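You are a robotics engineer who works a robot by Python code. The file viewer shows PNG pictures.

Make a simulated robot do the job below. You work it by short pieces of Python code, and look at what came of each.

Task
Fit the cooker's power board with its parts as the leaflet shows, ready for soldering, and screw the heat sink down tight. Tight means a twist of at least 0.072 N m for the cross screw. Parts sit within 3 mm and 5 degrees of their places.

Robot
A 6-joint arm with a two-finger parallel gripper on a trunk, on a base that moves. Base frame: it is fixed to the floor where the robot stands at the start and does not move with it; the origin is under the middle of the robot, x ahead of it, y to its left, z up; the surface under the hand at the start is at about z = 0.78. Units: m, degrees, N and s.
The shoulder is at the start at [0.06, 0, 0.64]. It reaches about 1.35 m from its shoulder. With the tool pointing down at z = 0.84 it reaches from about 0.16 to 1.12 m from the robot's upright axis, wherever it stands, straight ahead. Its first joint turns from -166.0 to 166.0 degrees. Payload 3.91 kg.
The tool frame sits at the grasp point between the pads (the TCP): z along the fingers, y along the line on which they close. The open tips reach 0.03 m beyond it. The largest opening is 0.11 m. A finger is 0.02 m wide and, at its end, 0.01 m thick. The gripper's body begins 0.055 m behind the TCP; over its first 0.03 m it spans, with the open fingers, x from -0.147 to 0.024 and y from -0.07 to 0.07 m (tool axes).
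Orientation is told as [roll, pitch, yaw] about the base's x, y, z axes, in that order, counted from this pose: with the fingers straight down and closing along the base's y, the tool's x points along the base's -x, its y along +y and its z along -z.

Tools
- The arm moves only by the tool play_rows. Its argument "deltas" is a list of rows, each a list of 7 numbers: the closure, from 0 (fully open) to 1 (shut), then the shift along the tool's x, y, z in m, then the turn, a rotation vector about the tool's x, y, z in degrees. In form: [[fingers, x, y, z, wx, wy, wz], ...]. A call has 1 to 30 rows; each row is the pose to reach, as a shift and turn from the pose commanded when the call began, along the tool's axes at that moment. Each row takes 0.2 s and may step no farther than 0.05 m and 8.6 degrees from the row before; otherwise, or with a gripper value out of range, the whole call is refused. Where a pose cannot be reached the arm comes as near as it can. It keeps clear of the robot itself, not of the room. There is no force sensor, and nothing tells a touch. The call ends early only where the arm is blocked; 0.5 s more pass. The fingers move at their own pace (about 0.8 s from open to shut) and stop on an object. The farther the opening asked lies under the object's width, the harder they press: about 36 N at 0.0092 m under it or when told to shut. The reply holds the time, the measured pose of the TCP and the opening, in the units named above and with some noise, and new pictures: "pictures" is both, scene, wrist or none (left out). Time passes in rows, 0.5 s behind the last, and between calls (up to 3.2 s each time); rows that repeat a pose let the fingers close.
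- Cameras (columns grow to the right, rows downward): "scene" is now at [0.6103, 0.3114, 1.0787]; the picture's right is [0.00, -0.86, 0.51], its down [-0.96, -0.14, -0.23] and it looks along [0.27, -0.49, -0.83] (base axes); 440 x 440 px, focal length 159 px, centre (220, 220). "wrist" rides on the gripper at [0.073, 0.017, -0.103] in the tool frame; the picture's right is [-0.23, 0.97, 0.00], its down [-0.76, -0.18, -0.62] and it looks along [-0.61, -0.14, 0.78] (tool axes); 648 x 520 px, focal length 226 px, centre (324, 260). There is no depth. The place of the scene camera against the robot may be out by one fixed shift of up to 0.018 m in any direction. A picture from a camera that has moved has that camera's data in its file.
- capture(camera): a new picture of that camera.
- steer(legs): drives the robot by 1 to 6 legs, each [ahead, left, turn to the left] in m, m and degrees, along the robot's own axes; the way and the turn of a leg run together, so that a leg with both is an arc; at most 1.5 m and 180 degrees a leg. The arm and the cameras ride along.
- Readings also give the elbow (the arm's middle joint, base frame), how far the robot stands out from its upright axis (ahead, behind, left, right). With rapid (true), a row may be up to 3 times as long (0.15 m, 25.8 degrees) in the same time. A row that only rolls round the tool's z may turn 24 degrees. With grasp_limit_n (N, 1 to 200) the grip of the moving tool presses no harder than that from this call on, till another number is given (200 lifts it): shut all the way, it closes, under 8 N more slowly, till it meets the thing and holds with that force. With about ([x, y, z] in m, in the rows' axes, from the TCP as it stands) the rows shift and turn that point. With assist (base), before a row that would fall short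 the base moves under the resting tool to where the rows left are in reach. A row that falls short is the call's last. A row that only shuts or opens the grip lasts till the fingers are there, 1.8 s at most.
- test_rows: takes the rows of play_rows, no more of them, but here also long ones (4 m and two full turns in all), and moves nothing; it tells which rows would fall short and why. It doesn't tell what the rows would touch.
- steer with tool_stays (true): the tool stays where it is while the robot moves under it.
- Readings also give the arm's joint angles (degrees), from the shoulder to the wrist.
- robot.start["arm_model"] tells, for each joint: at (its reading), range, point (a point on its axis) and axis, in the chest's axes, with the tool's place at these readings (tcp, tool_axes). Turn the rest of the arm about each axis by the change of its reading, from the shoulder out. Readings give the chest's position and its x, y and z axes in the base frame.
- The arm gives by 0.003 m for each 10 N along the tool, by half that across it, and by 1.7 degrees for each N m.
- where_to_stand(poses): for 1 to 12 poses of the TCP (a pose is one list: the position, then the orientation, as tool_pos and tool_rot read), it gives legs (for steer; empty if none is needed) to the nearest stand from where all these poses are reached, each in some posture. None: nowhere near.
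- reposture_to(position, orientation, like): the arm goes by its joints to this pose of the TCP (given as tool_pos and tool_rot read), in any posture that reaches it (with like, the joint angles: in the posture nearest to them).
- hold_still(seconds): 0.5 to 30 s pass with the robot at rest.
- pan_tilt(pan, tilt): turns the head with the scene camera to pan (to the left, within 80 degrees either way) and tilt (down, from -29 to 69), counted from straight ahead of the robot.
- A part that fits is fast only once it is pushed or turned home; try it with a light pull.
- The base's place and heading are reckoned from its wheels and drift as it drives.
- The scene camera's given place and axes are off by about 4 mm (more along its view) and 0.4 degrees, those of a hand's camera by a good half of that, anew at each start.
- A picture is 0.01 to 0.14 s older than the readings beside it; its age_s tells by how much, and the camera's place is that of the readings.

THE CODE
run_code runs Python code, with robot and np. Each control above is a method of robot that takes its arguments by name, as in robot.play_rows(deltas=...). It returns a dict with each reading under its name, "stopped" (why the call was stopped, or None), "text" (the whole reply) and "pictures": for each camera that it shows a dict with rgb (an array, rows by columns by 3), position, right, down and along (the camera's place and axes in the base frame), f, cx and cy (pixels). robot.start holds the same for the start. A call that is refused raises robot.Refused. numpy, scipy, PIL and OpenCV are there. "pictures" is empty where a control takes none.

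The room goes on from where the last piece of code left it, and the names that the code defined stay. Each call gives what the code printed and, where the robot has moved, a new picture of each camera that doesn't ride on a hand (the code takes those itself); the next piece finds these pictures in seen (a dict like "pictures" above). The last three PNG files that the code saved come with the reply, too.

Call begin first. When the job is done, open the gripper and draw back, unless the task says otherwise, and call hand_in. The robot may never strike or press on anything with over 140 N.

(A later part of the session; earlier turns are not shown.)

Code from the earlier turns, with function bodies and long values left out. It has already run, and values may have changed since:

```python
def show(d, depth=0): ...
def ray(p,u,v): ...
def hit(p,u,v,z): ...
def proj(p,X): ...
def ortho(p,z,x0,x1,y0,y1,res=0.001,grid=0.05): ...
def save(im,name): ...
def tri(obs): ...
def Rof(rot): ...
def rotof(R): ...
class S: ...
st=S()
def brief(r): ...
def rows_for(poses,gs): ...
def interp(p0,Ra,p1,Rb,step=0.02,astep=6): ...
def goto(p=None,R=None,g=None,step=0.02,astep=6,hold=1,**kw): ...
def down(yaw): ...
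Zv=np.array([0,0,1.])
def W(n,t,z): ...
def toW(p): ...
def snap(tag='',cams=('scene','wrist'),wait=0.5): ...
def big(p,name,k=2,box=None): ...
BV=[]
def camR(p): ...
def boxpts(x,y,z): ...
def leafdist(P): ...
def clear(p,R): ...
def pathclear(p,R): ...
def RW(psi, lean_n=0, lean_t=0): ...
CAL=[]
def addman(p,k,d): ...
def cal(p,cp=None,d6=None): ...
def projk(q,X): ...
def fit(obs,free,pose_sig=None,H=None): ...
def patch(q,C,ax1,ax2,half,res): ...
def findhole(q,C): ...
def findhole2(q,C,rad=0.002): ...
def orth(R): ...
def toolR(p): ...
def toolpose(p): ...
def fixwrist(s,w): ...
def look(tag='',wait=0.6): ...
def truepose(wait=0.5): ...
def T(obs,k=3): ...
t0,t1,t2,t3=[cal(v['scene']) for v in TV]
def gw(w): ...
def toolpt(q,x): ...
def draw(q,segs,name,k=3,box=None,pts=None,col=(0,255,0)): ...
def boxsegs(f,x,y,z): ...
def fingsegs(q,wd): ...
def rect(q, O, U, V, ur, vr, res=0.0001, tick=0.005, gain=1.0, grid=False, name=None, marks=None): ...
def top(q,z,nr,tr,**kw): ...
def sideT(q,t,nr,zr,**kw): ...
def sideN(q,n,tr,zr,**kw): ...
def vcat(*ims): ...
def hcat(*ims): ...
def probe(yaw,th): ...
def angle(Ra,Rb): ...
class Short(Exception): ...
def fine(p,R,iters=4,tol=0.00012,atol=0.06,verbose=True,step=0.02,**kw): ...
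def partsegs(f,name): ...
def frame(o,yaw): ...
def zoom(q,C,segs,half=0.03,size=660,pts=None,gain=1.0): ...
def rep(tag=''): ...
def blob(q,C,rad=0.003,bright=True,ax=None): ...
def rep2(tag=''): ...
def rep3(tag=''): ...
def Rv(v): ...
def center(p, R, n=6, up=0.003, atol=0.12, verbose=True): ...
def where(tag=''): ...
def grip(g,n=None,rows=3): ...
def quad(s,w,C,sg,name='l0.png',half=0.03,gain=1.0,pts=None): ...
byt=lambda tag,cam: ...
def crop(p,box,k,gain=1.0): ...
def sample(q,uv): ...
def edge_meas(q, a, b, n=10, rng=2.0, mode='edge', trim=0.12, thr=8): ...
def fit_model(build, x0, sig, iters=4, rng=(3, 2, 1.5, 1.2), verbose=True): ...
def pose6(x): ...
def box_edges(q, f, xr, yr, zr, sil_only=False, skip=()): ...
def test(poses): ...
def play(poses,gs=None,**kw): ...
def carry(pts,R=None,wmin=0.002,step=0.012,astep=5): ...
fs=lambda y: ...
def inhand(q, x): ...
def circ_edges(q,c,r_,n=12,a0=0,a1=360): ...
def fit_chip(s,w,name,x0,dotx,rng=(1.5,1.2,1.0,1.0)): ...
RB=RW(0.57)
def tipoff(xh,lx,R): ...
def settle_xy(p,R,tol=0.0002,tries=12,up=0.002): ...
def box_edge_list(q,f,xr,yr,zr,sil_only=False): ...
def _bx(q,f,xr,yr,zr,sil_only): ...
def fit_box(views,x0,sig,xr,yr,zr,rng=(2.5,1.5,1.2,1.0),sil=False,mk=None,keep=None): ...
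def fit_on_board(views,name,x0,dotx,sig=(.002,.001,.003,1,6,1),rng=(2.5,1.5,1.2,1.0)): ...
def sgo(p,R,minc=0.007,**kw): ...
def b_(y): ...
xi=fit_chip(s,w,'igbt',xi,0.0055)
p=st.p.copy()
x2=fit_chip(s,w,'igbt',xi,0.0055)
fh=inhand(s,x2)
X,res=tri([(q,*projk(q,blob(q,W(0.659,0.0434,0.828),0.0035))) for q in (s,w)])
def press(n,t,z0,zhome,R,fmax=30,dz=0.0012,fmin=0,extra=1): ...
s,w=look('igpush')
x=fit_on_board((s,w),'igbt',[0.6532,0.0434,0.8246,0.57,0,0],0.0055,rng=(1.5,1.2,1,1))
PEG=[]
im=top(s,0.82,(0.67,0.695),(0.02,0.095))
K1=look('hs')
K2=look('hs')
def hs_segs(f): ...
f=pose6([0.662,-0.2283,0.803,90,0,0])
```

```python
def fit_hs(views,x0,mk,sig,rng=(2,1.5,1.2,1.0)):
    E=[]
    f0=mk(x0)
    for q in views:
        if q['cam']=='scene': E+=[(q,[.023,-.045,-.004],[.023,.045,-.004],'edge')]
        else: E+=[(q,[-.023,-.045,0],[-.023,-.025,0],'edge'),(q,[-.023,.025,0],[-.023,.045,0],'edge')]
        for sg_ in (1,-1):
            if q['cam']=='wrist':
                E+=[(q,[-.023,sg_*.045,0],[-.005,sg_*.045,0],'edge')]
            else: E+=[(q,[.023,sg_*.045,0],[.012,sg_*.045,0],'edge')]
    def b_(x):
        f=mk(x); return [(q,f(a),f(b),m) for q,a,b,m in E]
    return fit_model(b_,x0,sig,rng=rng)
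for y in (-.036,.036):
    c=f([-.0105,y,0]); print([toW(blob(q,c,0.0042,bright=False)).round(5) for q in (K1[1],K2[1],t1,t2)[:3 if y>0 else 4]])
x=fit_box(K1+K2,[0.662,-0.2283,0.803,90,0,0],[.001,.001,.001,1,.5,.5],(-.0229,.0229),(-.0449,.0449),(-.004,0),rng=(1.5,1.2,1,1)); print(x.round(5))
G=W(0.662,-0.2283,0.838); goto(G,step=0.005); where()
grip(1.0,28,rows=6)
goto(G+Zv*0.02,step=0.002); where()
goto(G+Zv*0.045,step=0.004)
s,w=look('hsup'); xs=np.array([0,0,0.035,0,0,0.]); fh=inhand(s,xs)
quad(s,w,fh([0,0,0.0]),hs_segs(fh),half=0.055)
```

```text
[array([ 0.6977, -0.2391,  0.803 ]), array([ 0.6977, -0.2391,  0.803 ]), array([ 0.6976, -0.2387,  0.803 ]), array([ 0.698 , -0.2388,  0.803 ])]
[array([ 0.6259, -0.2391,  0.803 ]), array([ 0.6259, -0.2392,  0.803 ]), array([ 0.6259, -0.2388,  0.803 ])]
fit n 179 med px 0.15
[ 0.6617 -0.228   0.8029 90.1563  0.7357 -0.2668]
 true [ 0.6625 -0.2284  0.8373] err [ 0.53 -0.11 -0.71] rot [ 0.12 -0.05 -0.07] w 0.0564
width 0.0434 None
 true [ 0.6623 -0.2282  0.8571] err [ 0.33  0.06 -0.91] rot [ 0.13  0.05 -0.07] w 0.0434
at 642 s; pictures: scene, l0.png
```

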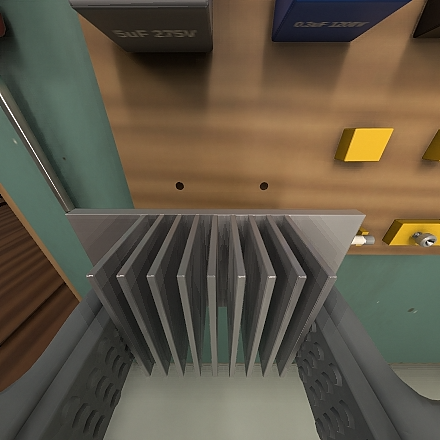

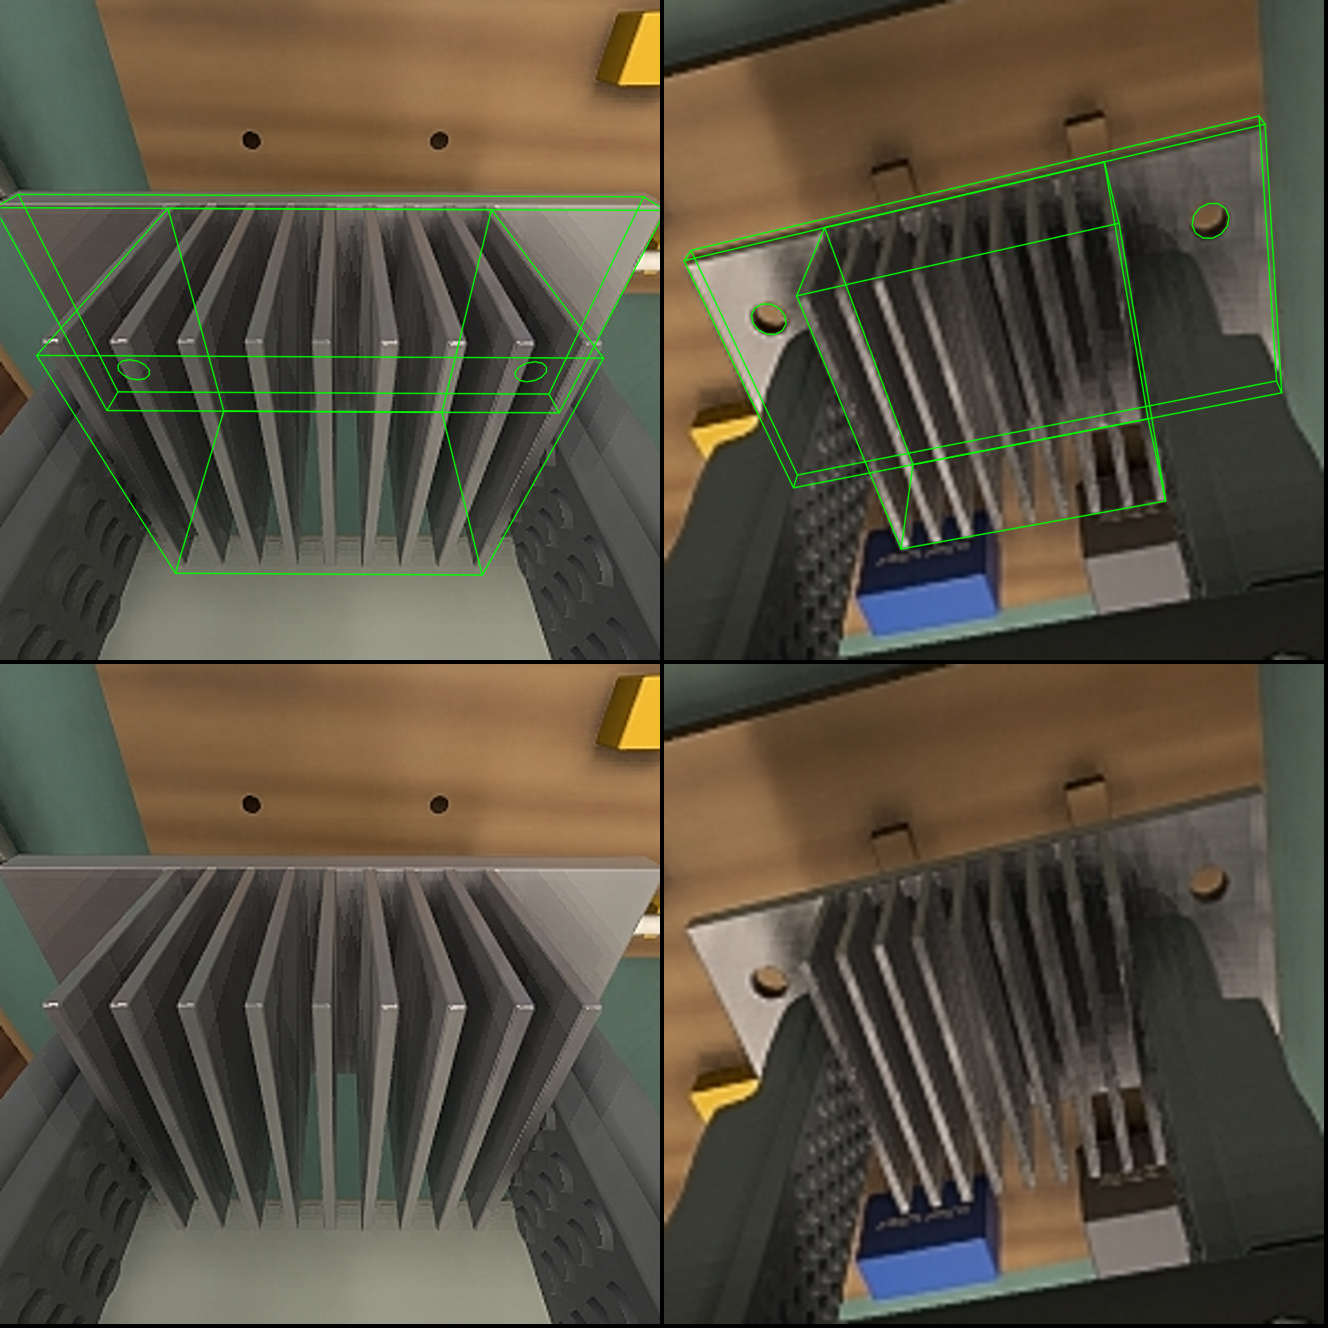

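```python
TP=[toW(blob(s,hit(s,u,v,0.794),0.0035,bright=False)) for u,v in ((179.5,185.5),(264,185.5))]; print('tray peg holes',TP)
def hs_edges(s,w):
    E=[(s,[.0229,-.04,-.004],[.0229,.04,-.004],'edge'),(w,[-.0229,-.04,-.004],[-.0229,.04,-.004],'edge')]
    for sg_ in (1,-1):
        E+=[(s,[.021,sg_*.0449,0],[.008,sg_*.0449,0],'edge'),(w,[-.021,sg_*.0449,0],[-.005,sg_*.0449,0],'edge'),(w,[-.0229,sg_*.043,0],[-.0229,sg_*.025,0],'edge'),(s,[.0229,sg_*.043,0],[.0229,sg_*.025,0],'edge')]
    return E
def fit_hs(s,w,x0):
    E=hs_edges(s,w)
    def b_(x):
        f=inhand(s,x); return [(q,f(a),f(b),m) for q,a,b,m in E]
    x=fit_model(b_,x0,[.001,.001,.001,.3,.5,.3],rng=(1.5,1.2,1,1)); print((x[:3]*1000).round(2),x[3:].round(2)); return x
xs=fit_hs(s,w,[-0.0001,0,0.0343,0,0,0])
carry([W(0.662,-0.2283,0.90),(W(0.65,-0.15,0.905),RW(45)),(W(0.64,-0.05,0.905),RB),W(0.666,0.0605,0.905),W(0.666,0.0605,0.885)],RB,wmin=0.03)
s,w=look('hshover'); xs2=fit_hs(s,w,xs); fh=inhand(s,xs2)
for y in (.036,-.036): print(toW(fh([-.0107,y,0])))
quad(s,w,fh([0,0,0.0]),hs_segs(fh),half=0.055)
```

```text
tray peg holes [array([ 0.6389, -0.2131,  0.794 ]), array([ 0.6908, -0.213 ,  0.794 ])]
fit n 88 med px 0.12
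[-0.75 -0.13 35.13] [ 0.15 -0.65  0.24]
 at [ 0.662 -0.228  0.9  ] w 0.0434
 at [ 0.65  -0.149  0.904] w 0.0434
 at [ 0.64  -0.05   0.904] w 0.0434
 at [0.666 0.061 0.904] w 0.0434
 at [0.666 0.06  0.885] w 0.0434
fit n 100 med px 0.1
[-0.58 -0.16 35.31] [ 0.09  0.34 -0.03]
[0.6551 0.0955 0.8495]
[0.6561 0.0235 0.8495]
at 656 s; pictures: scene, l0.png
```

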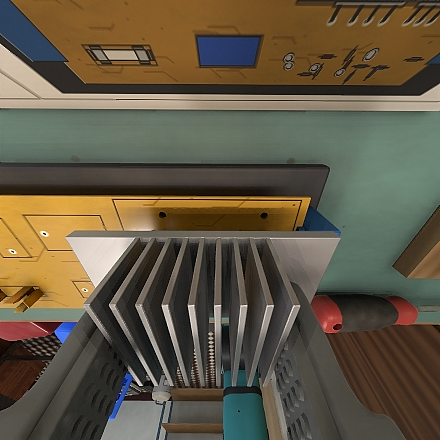

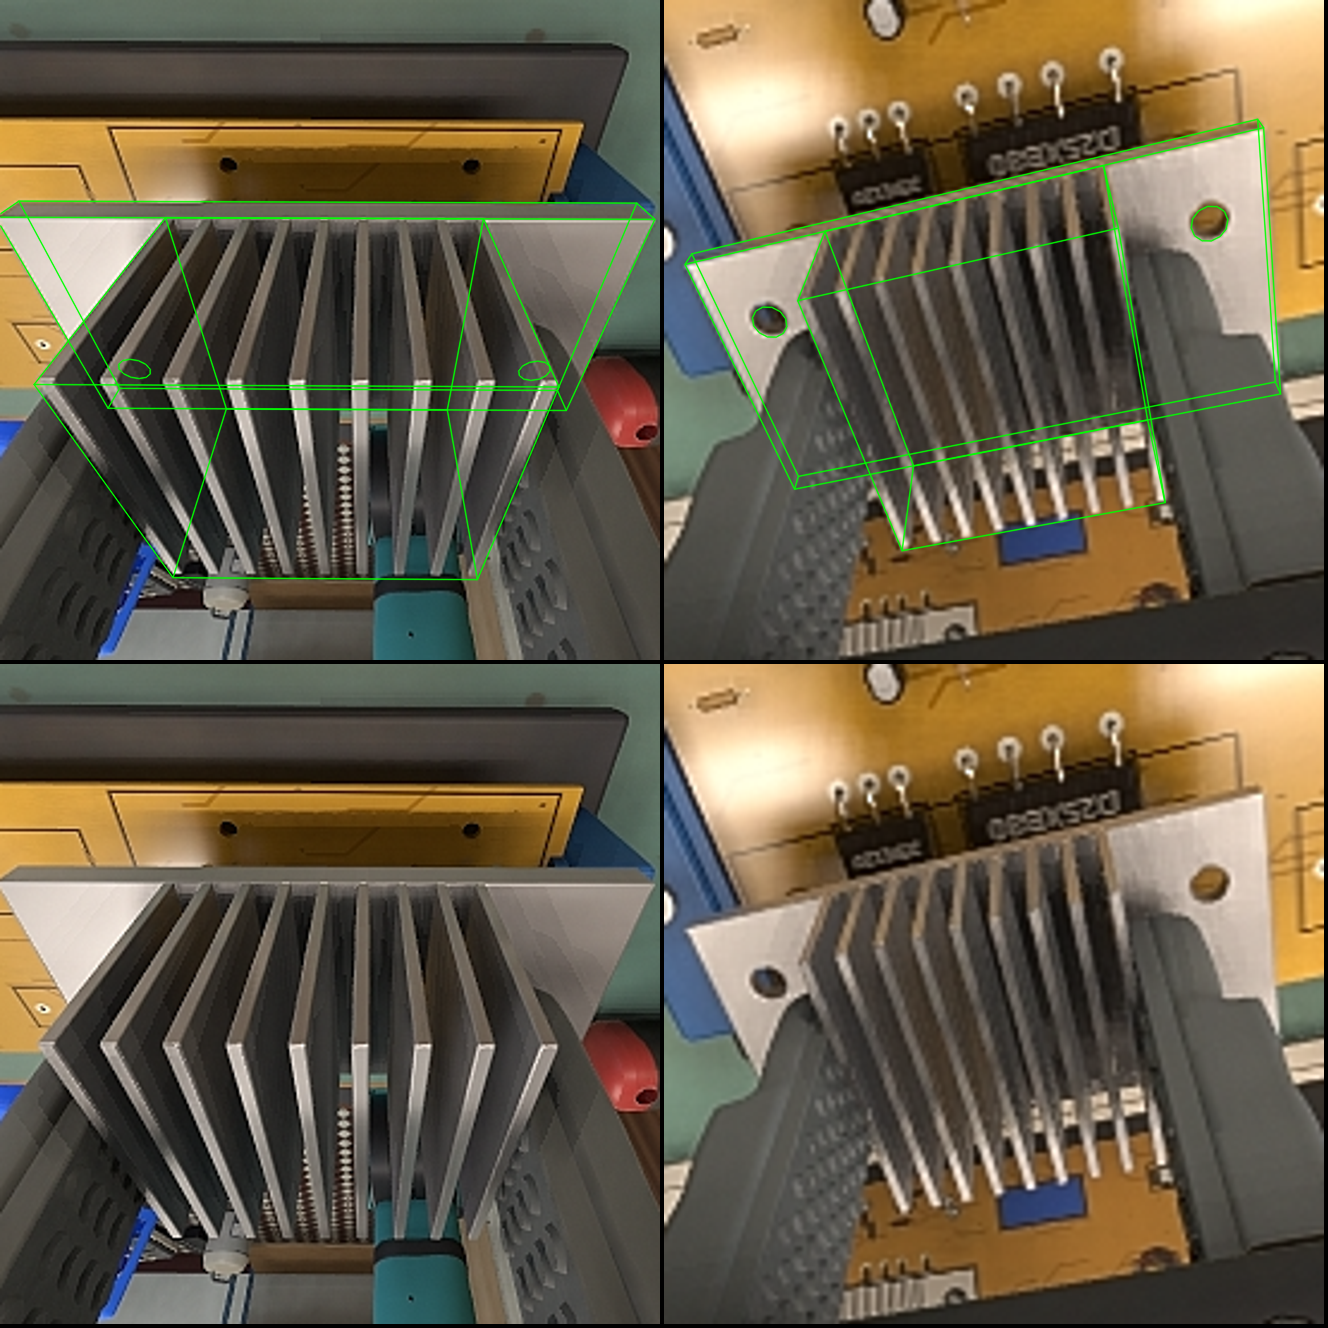

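```python
xs=np.array([-0.00062,-0.00015,0.0352,0.05,0,0])
HS=W(0.66618,0.06058,0.829); P0=HS-inhand(dict(tp=np.zeros(3),tR=RB),xs)([0,0,0]); print(toW(P0))
center(P0+Zv*0.010,RB,n=8,atol=0.15)
settle_xy(P0+Zv*0.008,RB,tol=0.0003)
pw=toW(P0)
tp=press(pw[0],pw[1],pw[2]+0.008,pw[2],RB,fmax=8,dz=0.0015,fmin=3,extra=0)
s,w=look('hsin'); x2=fit_hs(s,w,xs); fh=inhand(s,x2); print(toW(fh([0,0,0])))
quad(s,w,fh([0,0,0.0]),hs_segs(fh),half=0.055)
```

```text
[0.6656 0.0607 0.8642]
  bias [ 0.03 -0.16 -0.25] [0.01 0.05 0.1 ] sd [0.4  0.33 0.22] [0.12 0.15 0.05]
  final [0.14 0.35 0.25] [0.08 0.05 0.  ] tries 3
   [ 0.26 -0.22  0.55]   [ 0.45 -0.29  0.25]   [-0.24  0.17  0.25]
cmd 0.8707 true [0.6653 0.0603 0.8708] F 0
cmd 0.8692 true [0.6654 0.0609 0.8691] F -0
cmd 0.8677 true [0.6653 0.0604 0.8677] F -0
cmd 0.8662 true [0.6655 0.0609 0.866 ] F -1
cmd 0.8647 true [0.6656 0.0605 0.8643] F -1
cmd 0.8632 true [0.6654 0.0607 0.8641] F 3
cmd 0.8617 true [0.6654 0.0608 0.8641] F 8
fit n 100 med px 0.1
[-0.64 -0.18 35.3 ] [ 0.08  0.06 -0.1 ]
[0.6661 0.0606 0.8288]
at 686 s; pictures: scene, l0.png
```

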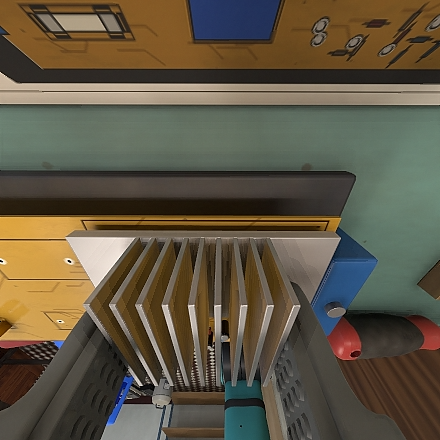

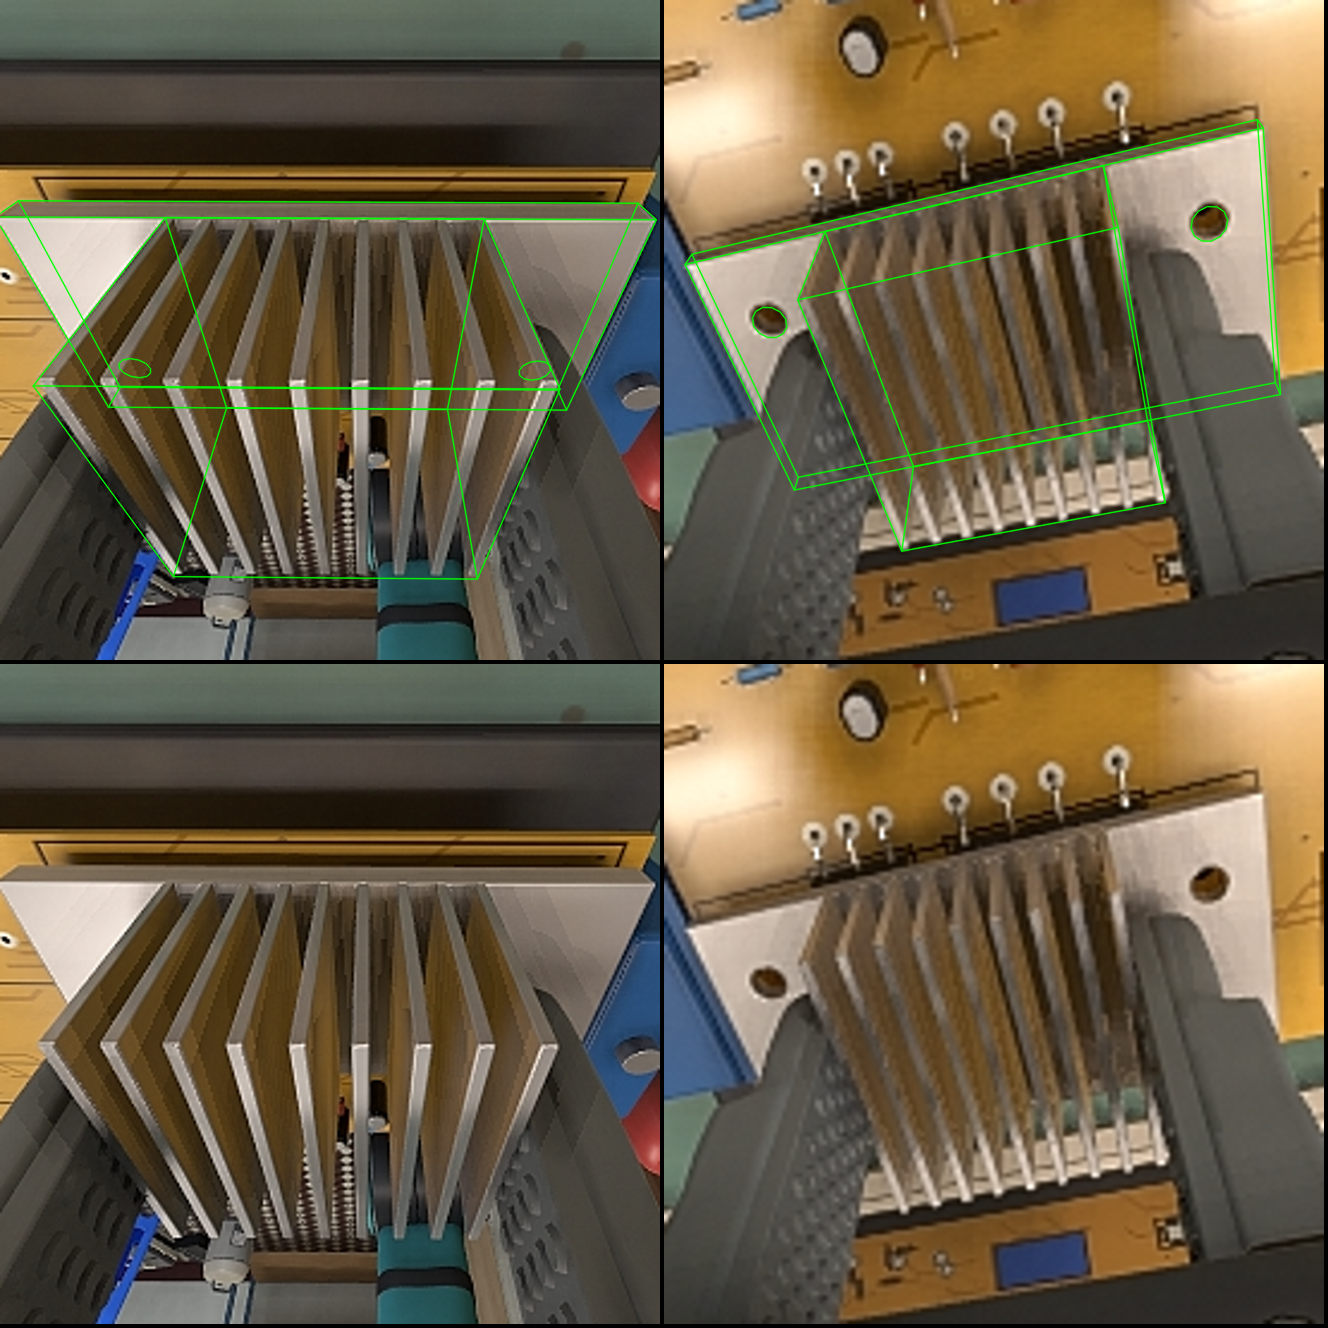

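```python
play([(W(pw[0],pw[1],0.8635),RB)]*2)
grip(gw(0.054),rows=4); goto(st.p+Zv*0.045,step=0.005); grip(0.0,rows=3)
BOSS=[W(0.6551,0.0964,0.825),W(0.6558,0.0244,0.825)]
ims=[]
for b in BOSS:
    bw=toW(b); sgo(W(bw[0]-0.054,bw[1]+0.008,0.895),RW(0)); s,w=look('hshole'); print(toW(s['position']))
    ims.append(hcat(top(s,0.8288,(bw[0]-.012,bw[0]+.012),(bw[1]-.012,bw[1]+.012),res=0.00005,marks=[(bw[1],bw[0],0.00275)]),top(s,0.8288,(bw[0]-.012,bw[0]+.012),(bw[1]-.012,bw[1]+.012),res=0.00005,gain=1.6)))
save(vcat(*ims),'l0.png')
```

```text
width 0.054 None
width 0.1099 None
[0.6552 0.0988 0.9009]
[0.6556 0.0267 0.9014]
at 695 s; pictures: scene, l0.png
```

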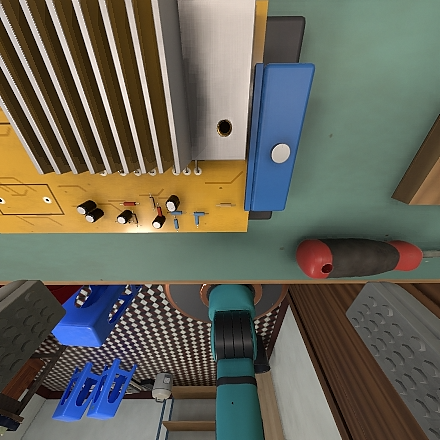

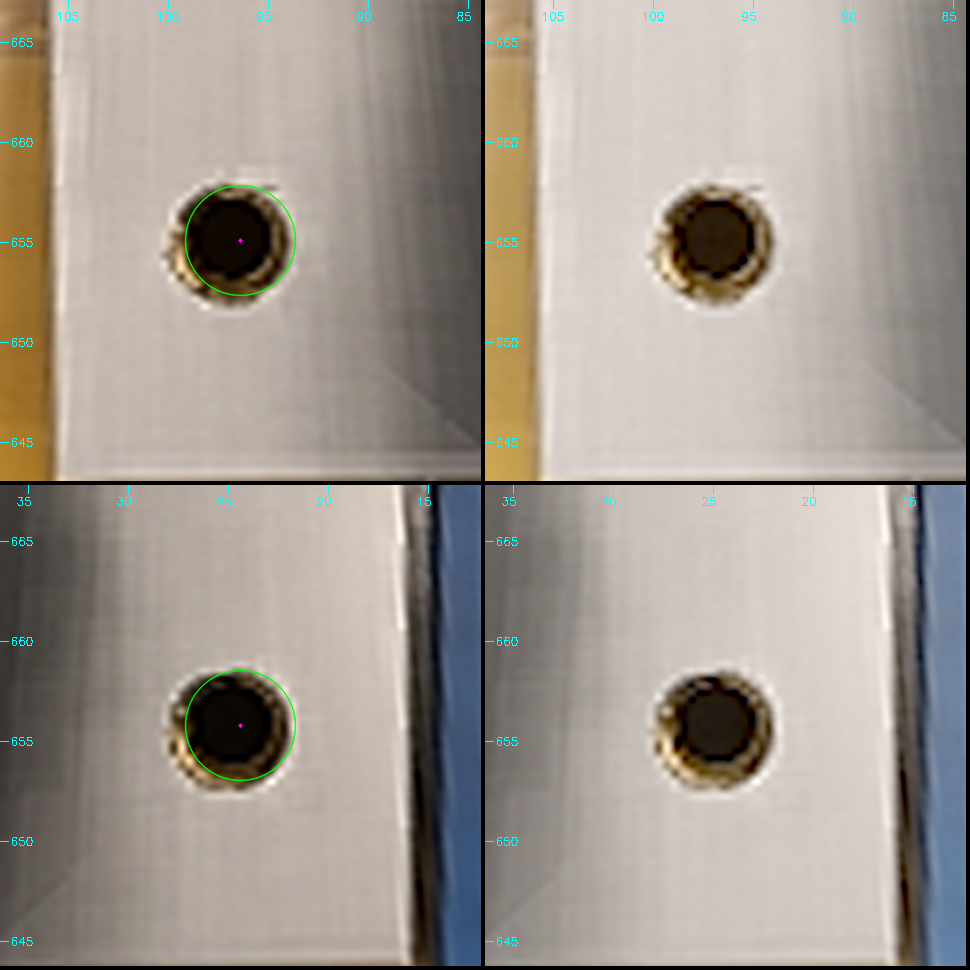

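```python
sgo(W(0.62,-0.05,0.92),RW(0),step=0.03)
sgo(W(0.70,-0.245,0.91),RW(0),step=0.03,g=gw(0.018))
sgo(W(0.755,-0.240,0.86),RW(0)); Q1=look('scr')
center(W(0.7981,-0.2449,0.846),RW(0),n=4,atol=0.3); Q2=look('scr')
def cyl_segs(c,ax,r_,z0,z1,n=16,col=(0,255,0)):
    ax=ax/np.linalg.norm(ax); u=np.cross(ax,[0.3,0.5,0.1]); u/=np.linalg.norm(u); v=np.cross(ax,u); sg=[]
    for z in (z0,z1):
        P=[c+ax*z+r_*(u*np.cos(a)+v*np.sin(a)) for a in np.linspace(0,2*np.pi,n+1)]; sg+=[(a,b,col) for a,b in zip(P[:-1],P[1:])]
    return sg
c=W(0.7981,-0.2449,0.8085); sg=cyl_segs(c,Zv,0.0045,-0.001,-0.005)+cyl_segs(c,Zv,0.0024,-0.005,-0.0085)
quad(*Q2,c,sg,half=0.012)
save(hcat(top(Q1[0],0.8083,(0.788,0.836),(-0.257,-0.233),res=0.00005),top(t3,0.8083,(0.788,0.836),(-0.257,-0.233),res=0.00005)),'l1.png')
```

```text
bias [0.03 0.02 0.49] [-0.11  0.02 -0.13] sd [0.42 0.26 0.2 ] [0.06 0.13 0.03]
  final [ 0.26  0.46 -0.17] [-0.05  0.03  0.15] tries 2
at 712 s; pictures: scene, l0.png, l1.png
```

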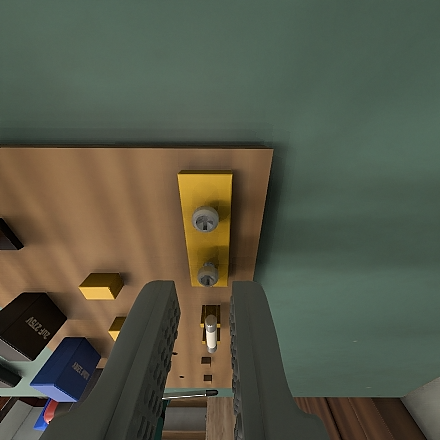

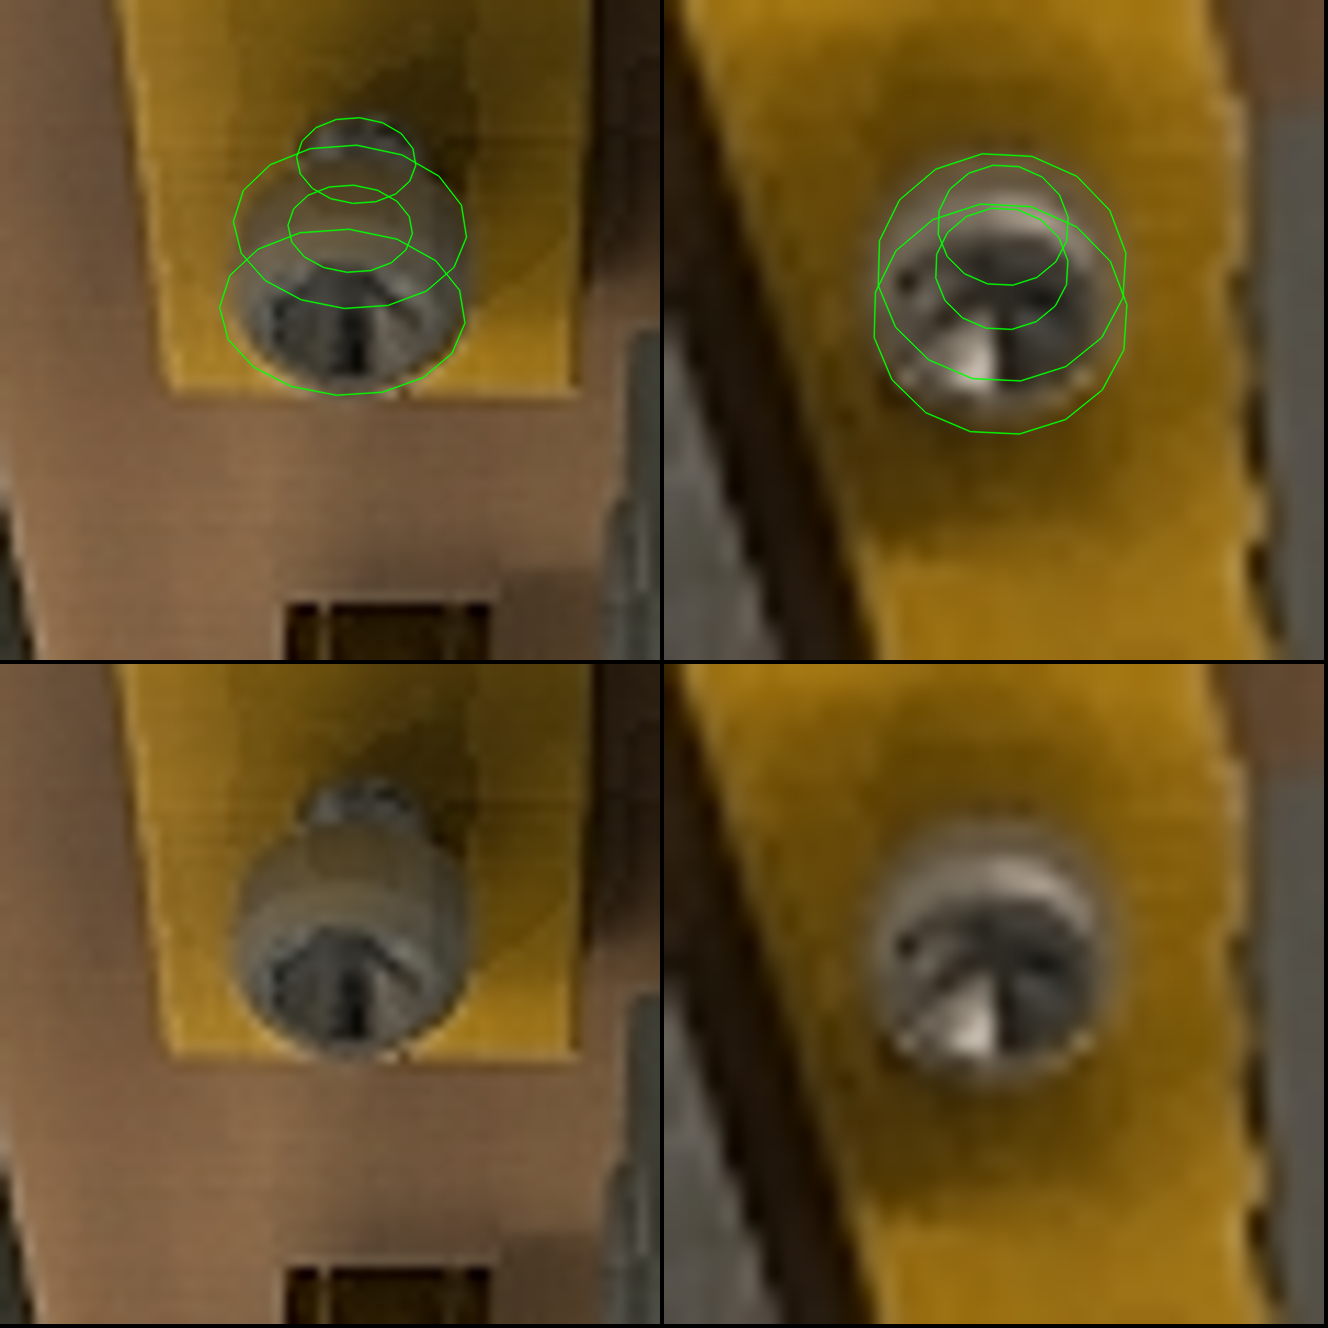

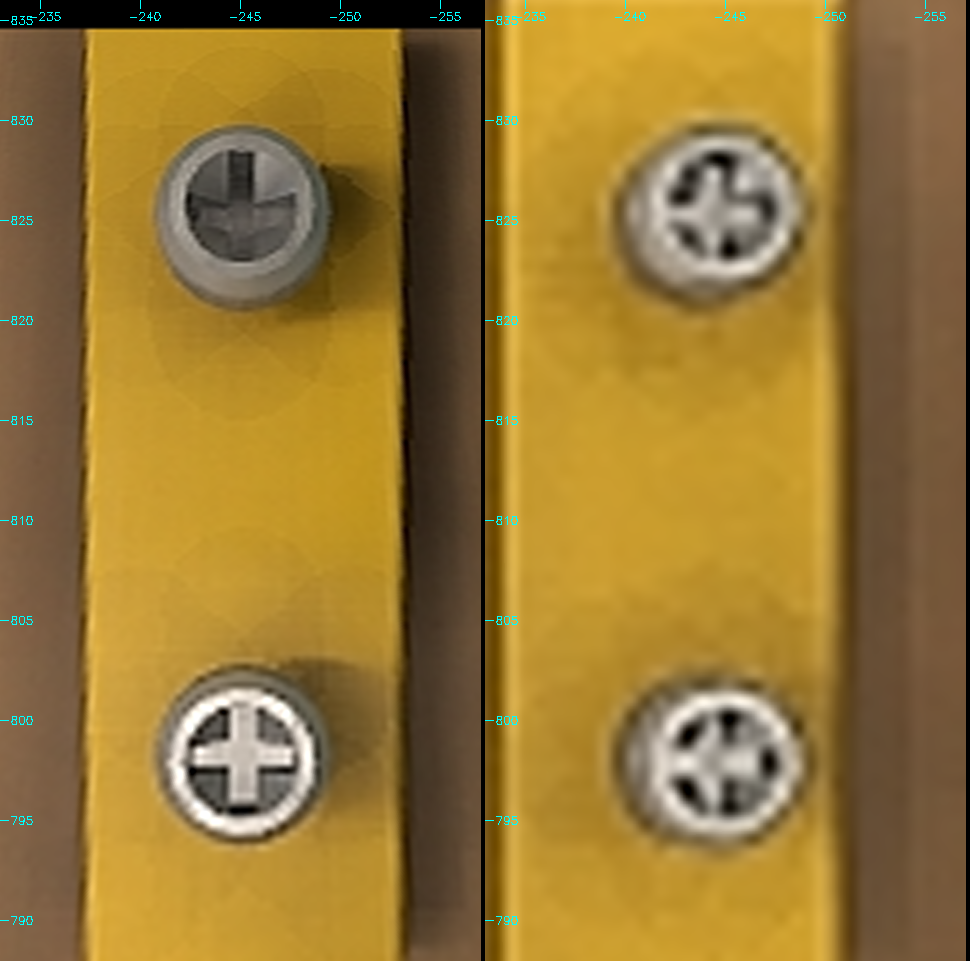

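```python
G=W(0.7979,-0.2451,0.8332); goto(G+Zv*0.002,step=0.003)
settle_xy(G,st.R,tol=0.0003); where()
grip(1.0,18,rows=6)
s,w=look('sg'); im0=hcat(zoom(s,toolpt(s,[0,0,0.03]),[],0.015,gain=1.3),zoom(w,toolpt(s,[0,0,0.03]),[],0.015,gain=1.3))
goto(G+Zv*0.012,step=0.0015); where()
goto(G+Zv*0.03,step=0.004)
s,w=look('sup'); c=toolpt(s,[0,0,0.0247]); sg=cyl_segs(c,-s['tR'][:,2],0.00435,-0.001,-0.005)+cyl_segs(c,-s['tR'][:,2],0.0024,-0.005,-0.0145)
C=toolpt(s,[0,0,0.03])
save(vcat(hcat(zoom(s,C,sg,0.015,gain=1.3),zoom(w,C,sg,0.015,gain=1.3)),hcat(zoom(s,C,[],0.015,gain=1.3),zoom(w,C,[],0.015,gain=1.3))),'l0.png'); print(s['width'])
```

```text
[-0.09  0.01 -0.67]
 true [ 0.7979 -0.2451  0.8325] err [ 0.01 -0.02 -0.67] rot [-0.05  0.03  0.14] w 0.0184
width 0.008 None
 true [ 0.7981 -0.2454  0.8444] err [ 0.18 -0.31 -0.77] rot [-0.03  0.14  0.15] w 0.008
0.008
at 722 s; pictures: scene, l0.png
```

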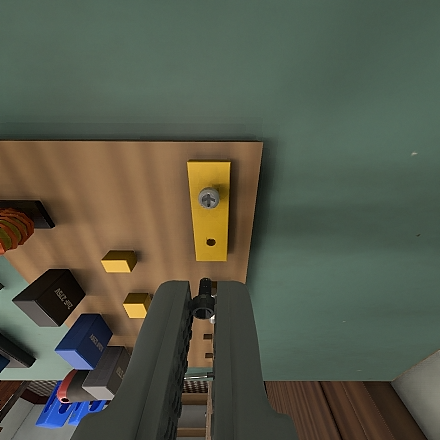

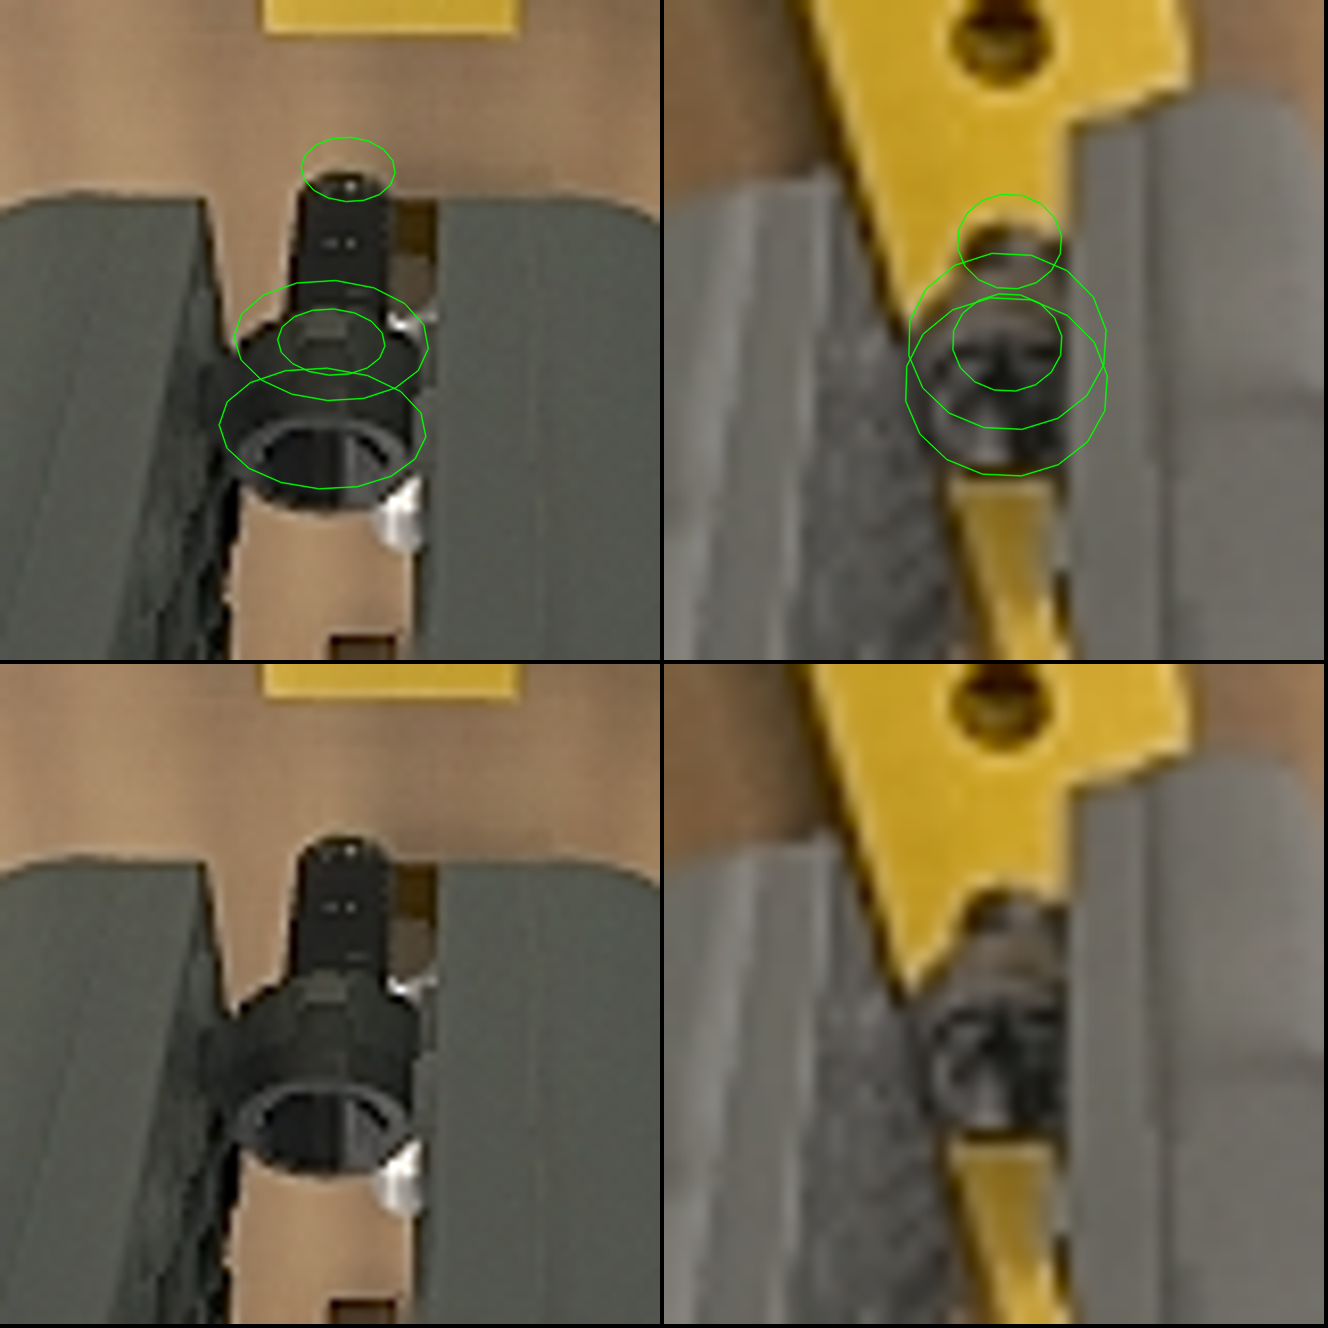

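```python
carry([W(0.78,-0.245,0.885),W(0.68,-0.23,0.885),(W(0.65,-0.19,0.885),RW(45)),(W(0.635,-0.08,0.89),RW(90.57)),W(0.635,-0.02,0.905),W(0.635,0.0966,0.905),W(0.6552,0.0966,0.90),W(0.6552,0.0966,0.876)],RW(90.57),wmin=0.004)
def screw_segs(q,xs):  # xs: head-top centre (x,y,z) and tip centre (x,y,z) in the tool
    a=toolpt(q,xs[:3]); b=toolpt(q,xs[3:]); ax=a-b; L=np.linalg.norm(ax)
    return cyl_segs(a,ax,0.00435,-0.0008,-0.0047)+cyl_segs(a,ax,0.0028,0,0)+cyl_segs(a,ax,0.0023,-L,-L)
s,w=look('shover'); xs=np.array([0,-0.0001,0.0235,0,-0.0001,0.0372])
quad(s,w,toolpt(s,[0,0,0.033]),screw_segs(s,xs),half=0.015,gain=1.3)
```

```text
at [ 0.78  -0.245  0.885] w 0.008
 at [ 0.68  -0.23   0.884] w 0.008
 at [ 0.65  -0.191  0.885] w 0.008
 at [ 0.635 -0.079  0.889] w 0.008
 at [ 0.635 -0.02   0.906] w 0.008
 at [0.635 0.097 0.905] w 0.008
 at [0.653 0.097 0.9  ] w 0.008
 at [0.653 0.097 0.875] w 0.008
at 741 s; pictures: scene, l0.png
```

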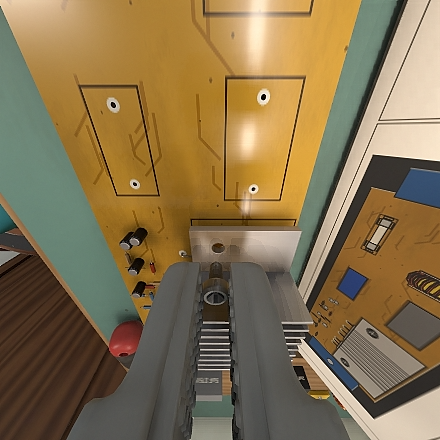

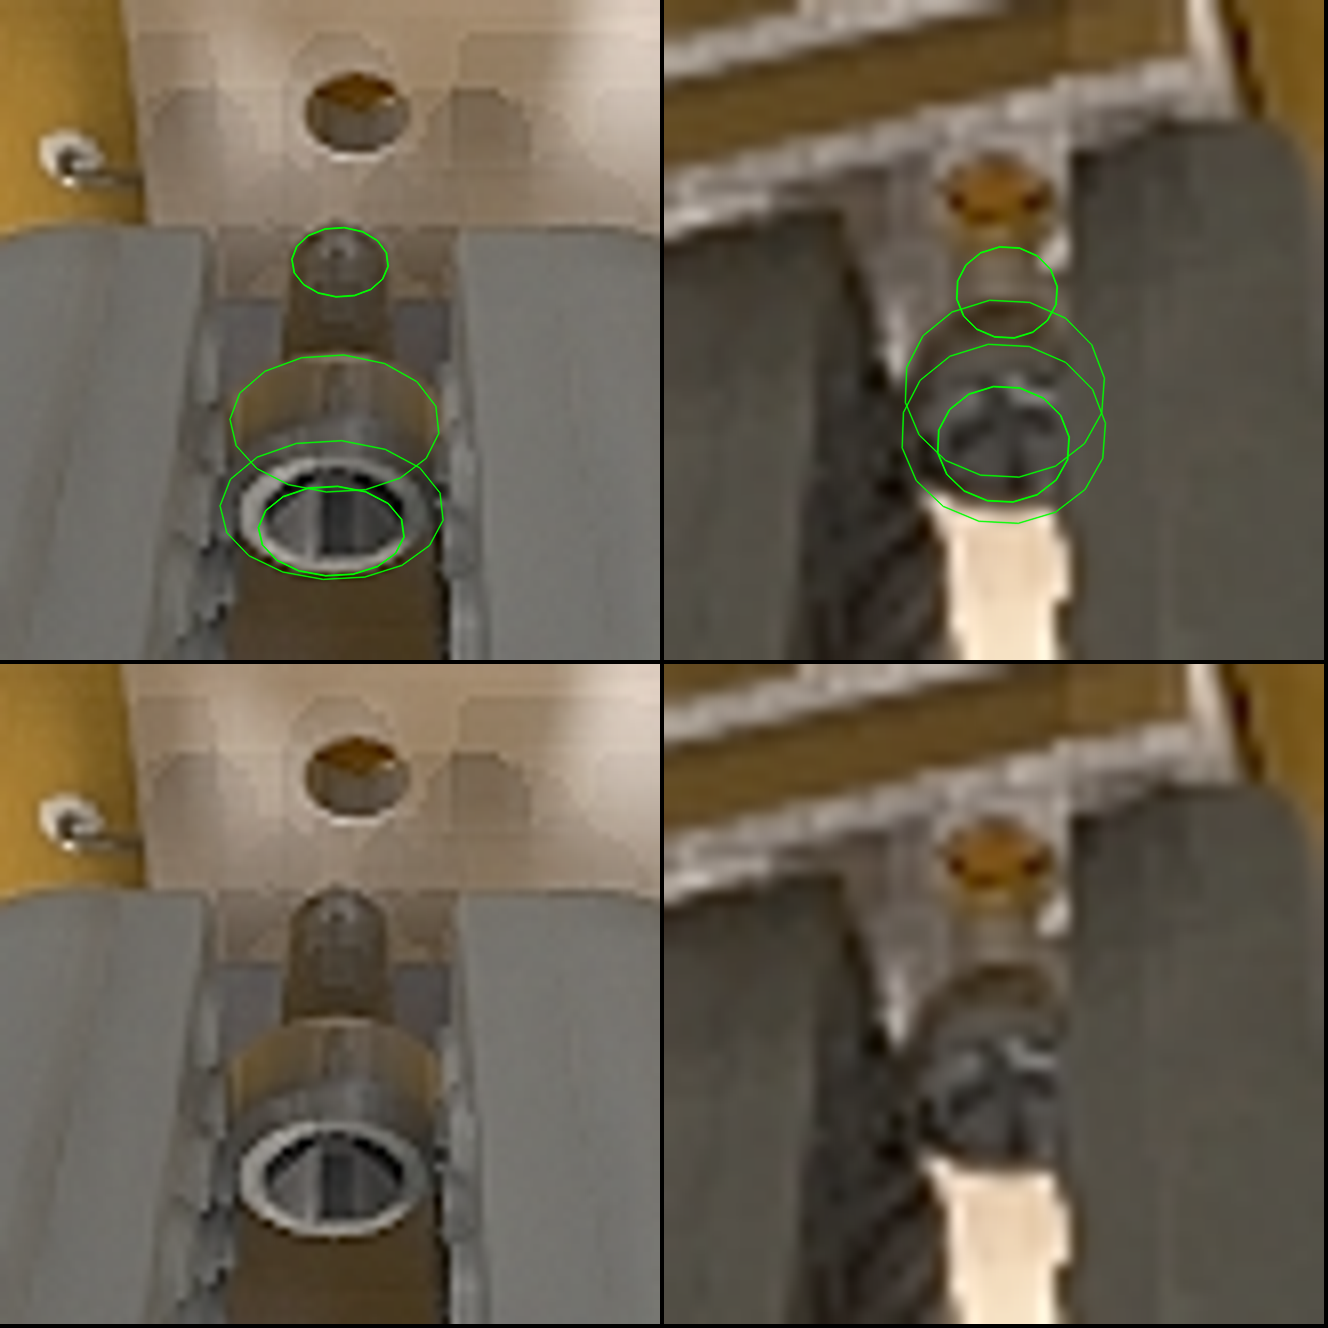

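```python
R90=RW(90.57); SL=W(0.6551,0.0967,0); P0=SL+Zv*0.8661-R90@np.array([0,-0.0002,0]); pw=toW(P0)
center(P0+Zv*0.003,R90,n=8,atol=0.2)
settle_xy(P0+Zv*0.0012,R90,tol=0.0003)
tp=press(pw[0],pw[1],pw[2]+0.0012,0.8595,R90,fmax=6,dz=0.0013,fmin=100)
s,w=look('sin'); xs=np.array([0,-0.0002,0.0243,0,-0.0002,0.0373])
quad(s,w,toolpt(s,[0,0,0.03]),screw_segs(s,xs),half=0.015,gain=1.3)
```

```text
bias [-0.59 -0.53  0.58] [0.09 0.03 0.03] sd [0.34 0.3  0.24] [0.15 0.13 0.05]
  final [ 0.06 -0.28 -0.42] [ 0.02 -0.09  0.01] tries 3
   [ 0.12  0.22 -0.12]
cmd 0.8660 true [0.6541 0.0964 0.8658] F -1
cmd 0.8647 true [0.6544 0.0964 0.8641] F -2
cmd 0.8634 true [0.6545 0.0969 0.8627] F -2
cmd 0.8621 true [0.6547 0.0967 0.8618] F -1
cmd 0.8608 true [0.6549 0.0966 0.8604] F -1
cmd 0.8595 true [0.6549 0.0966 0.8603] F 3
cmd 0.8582 true [0.6548 0.0967 0.8603] F 7
at 768 s; pictures: scene, l0.png
```

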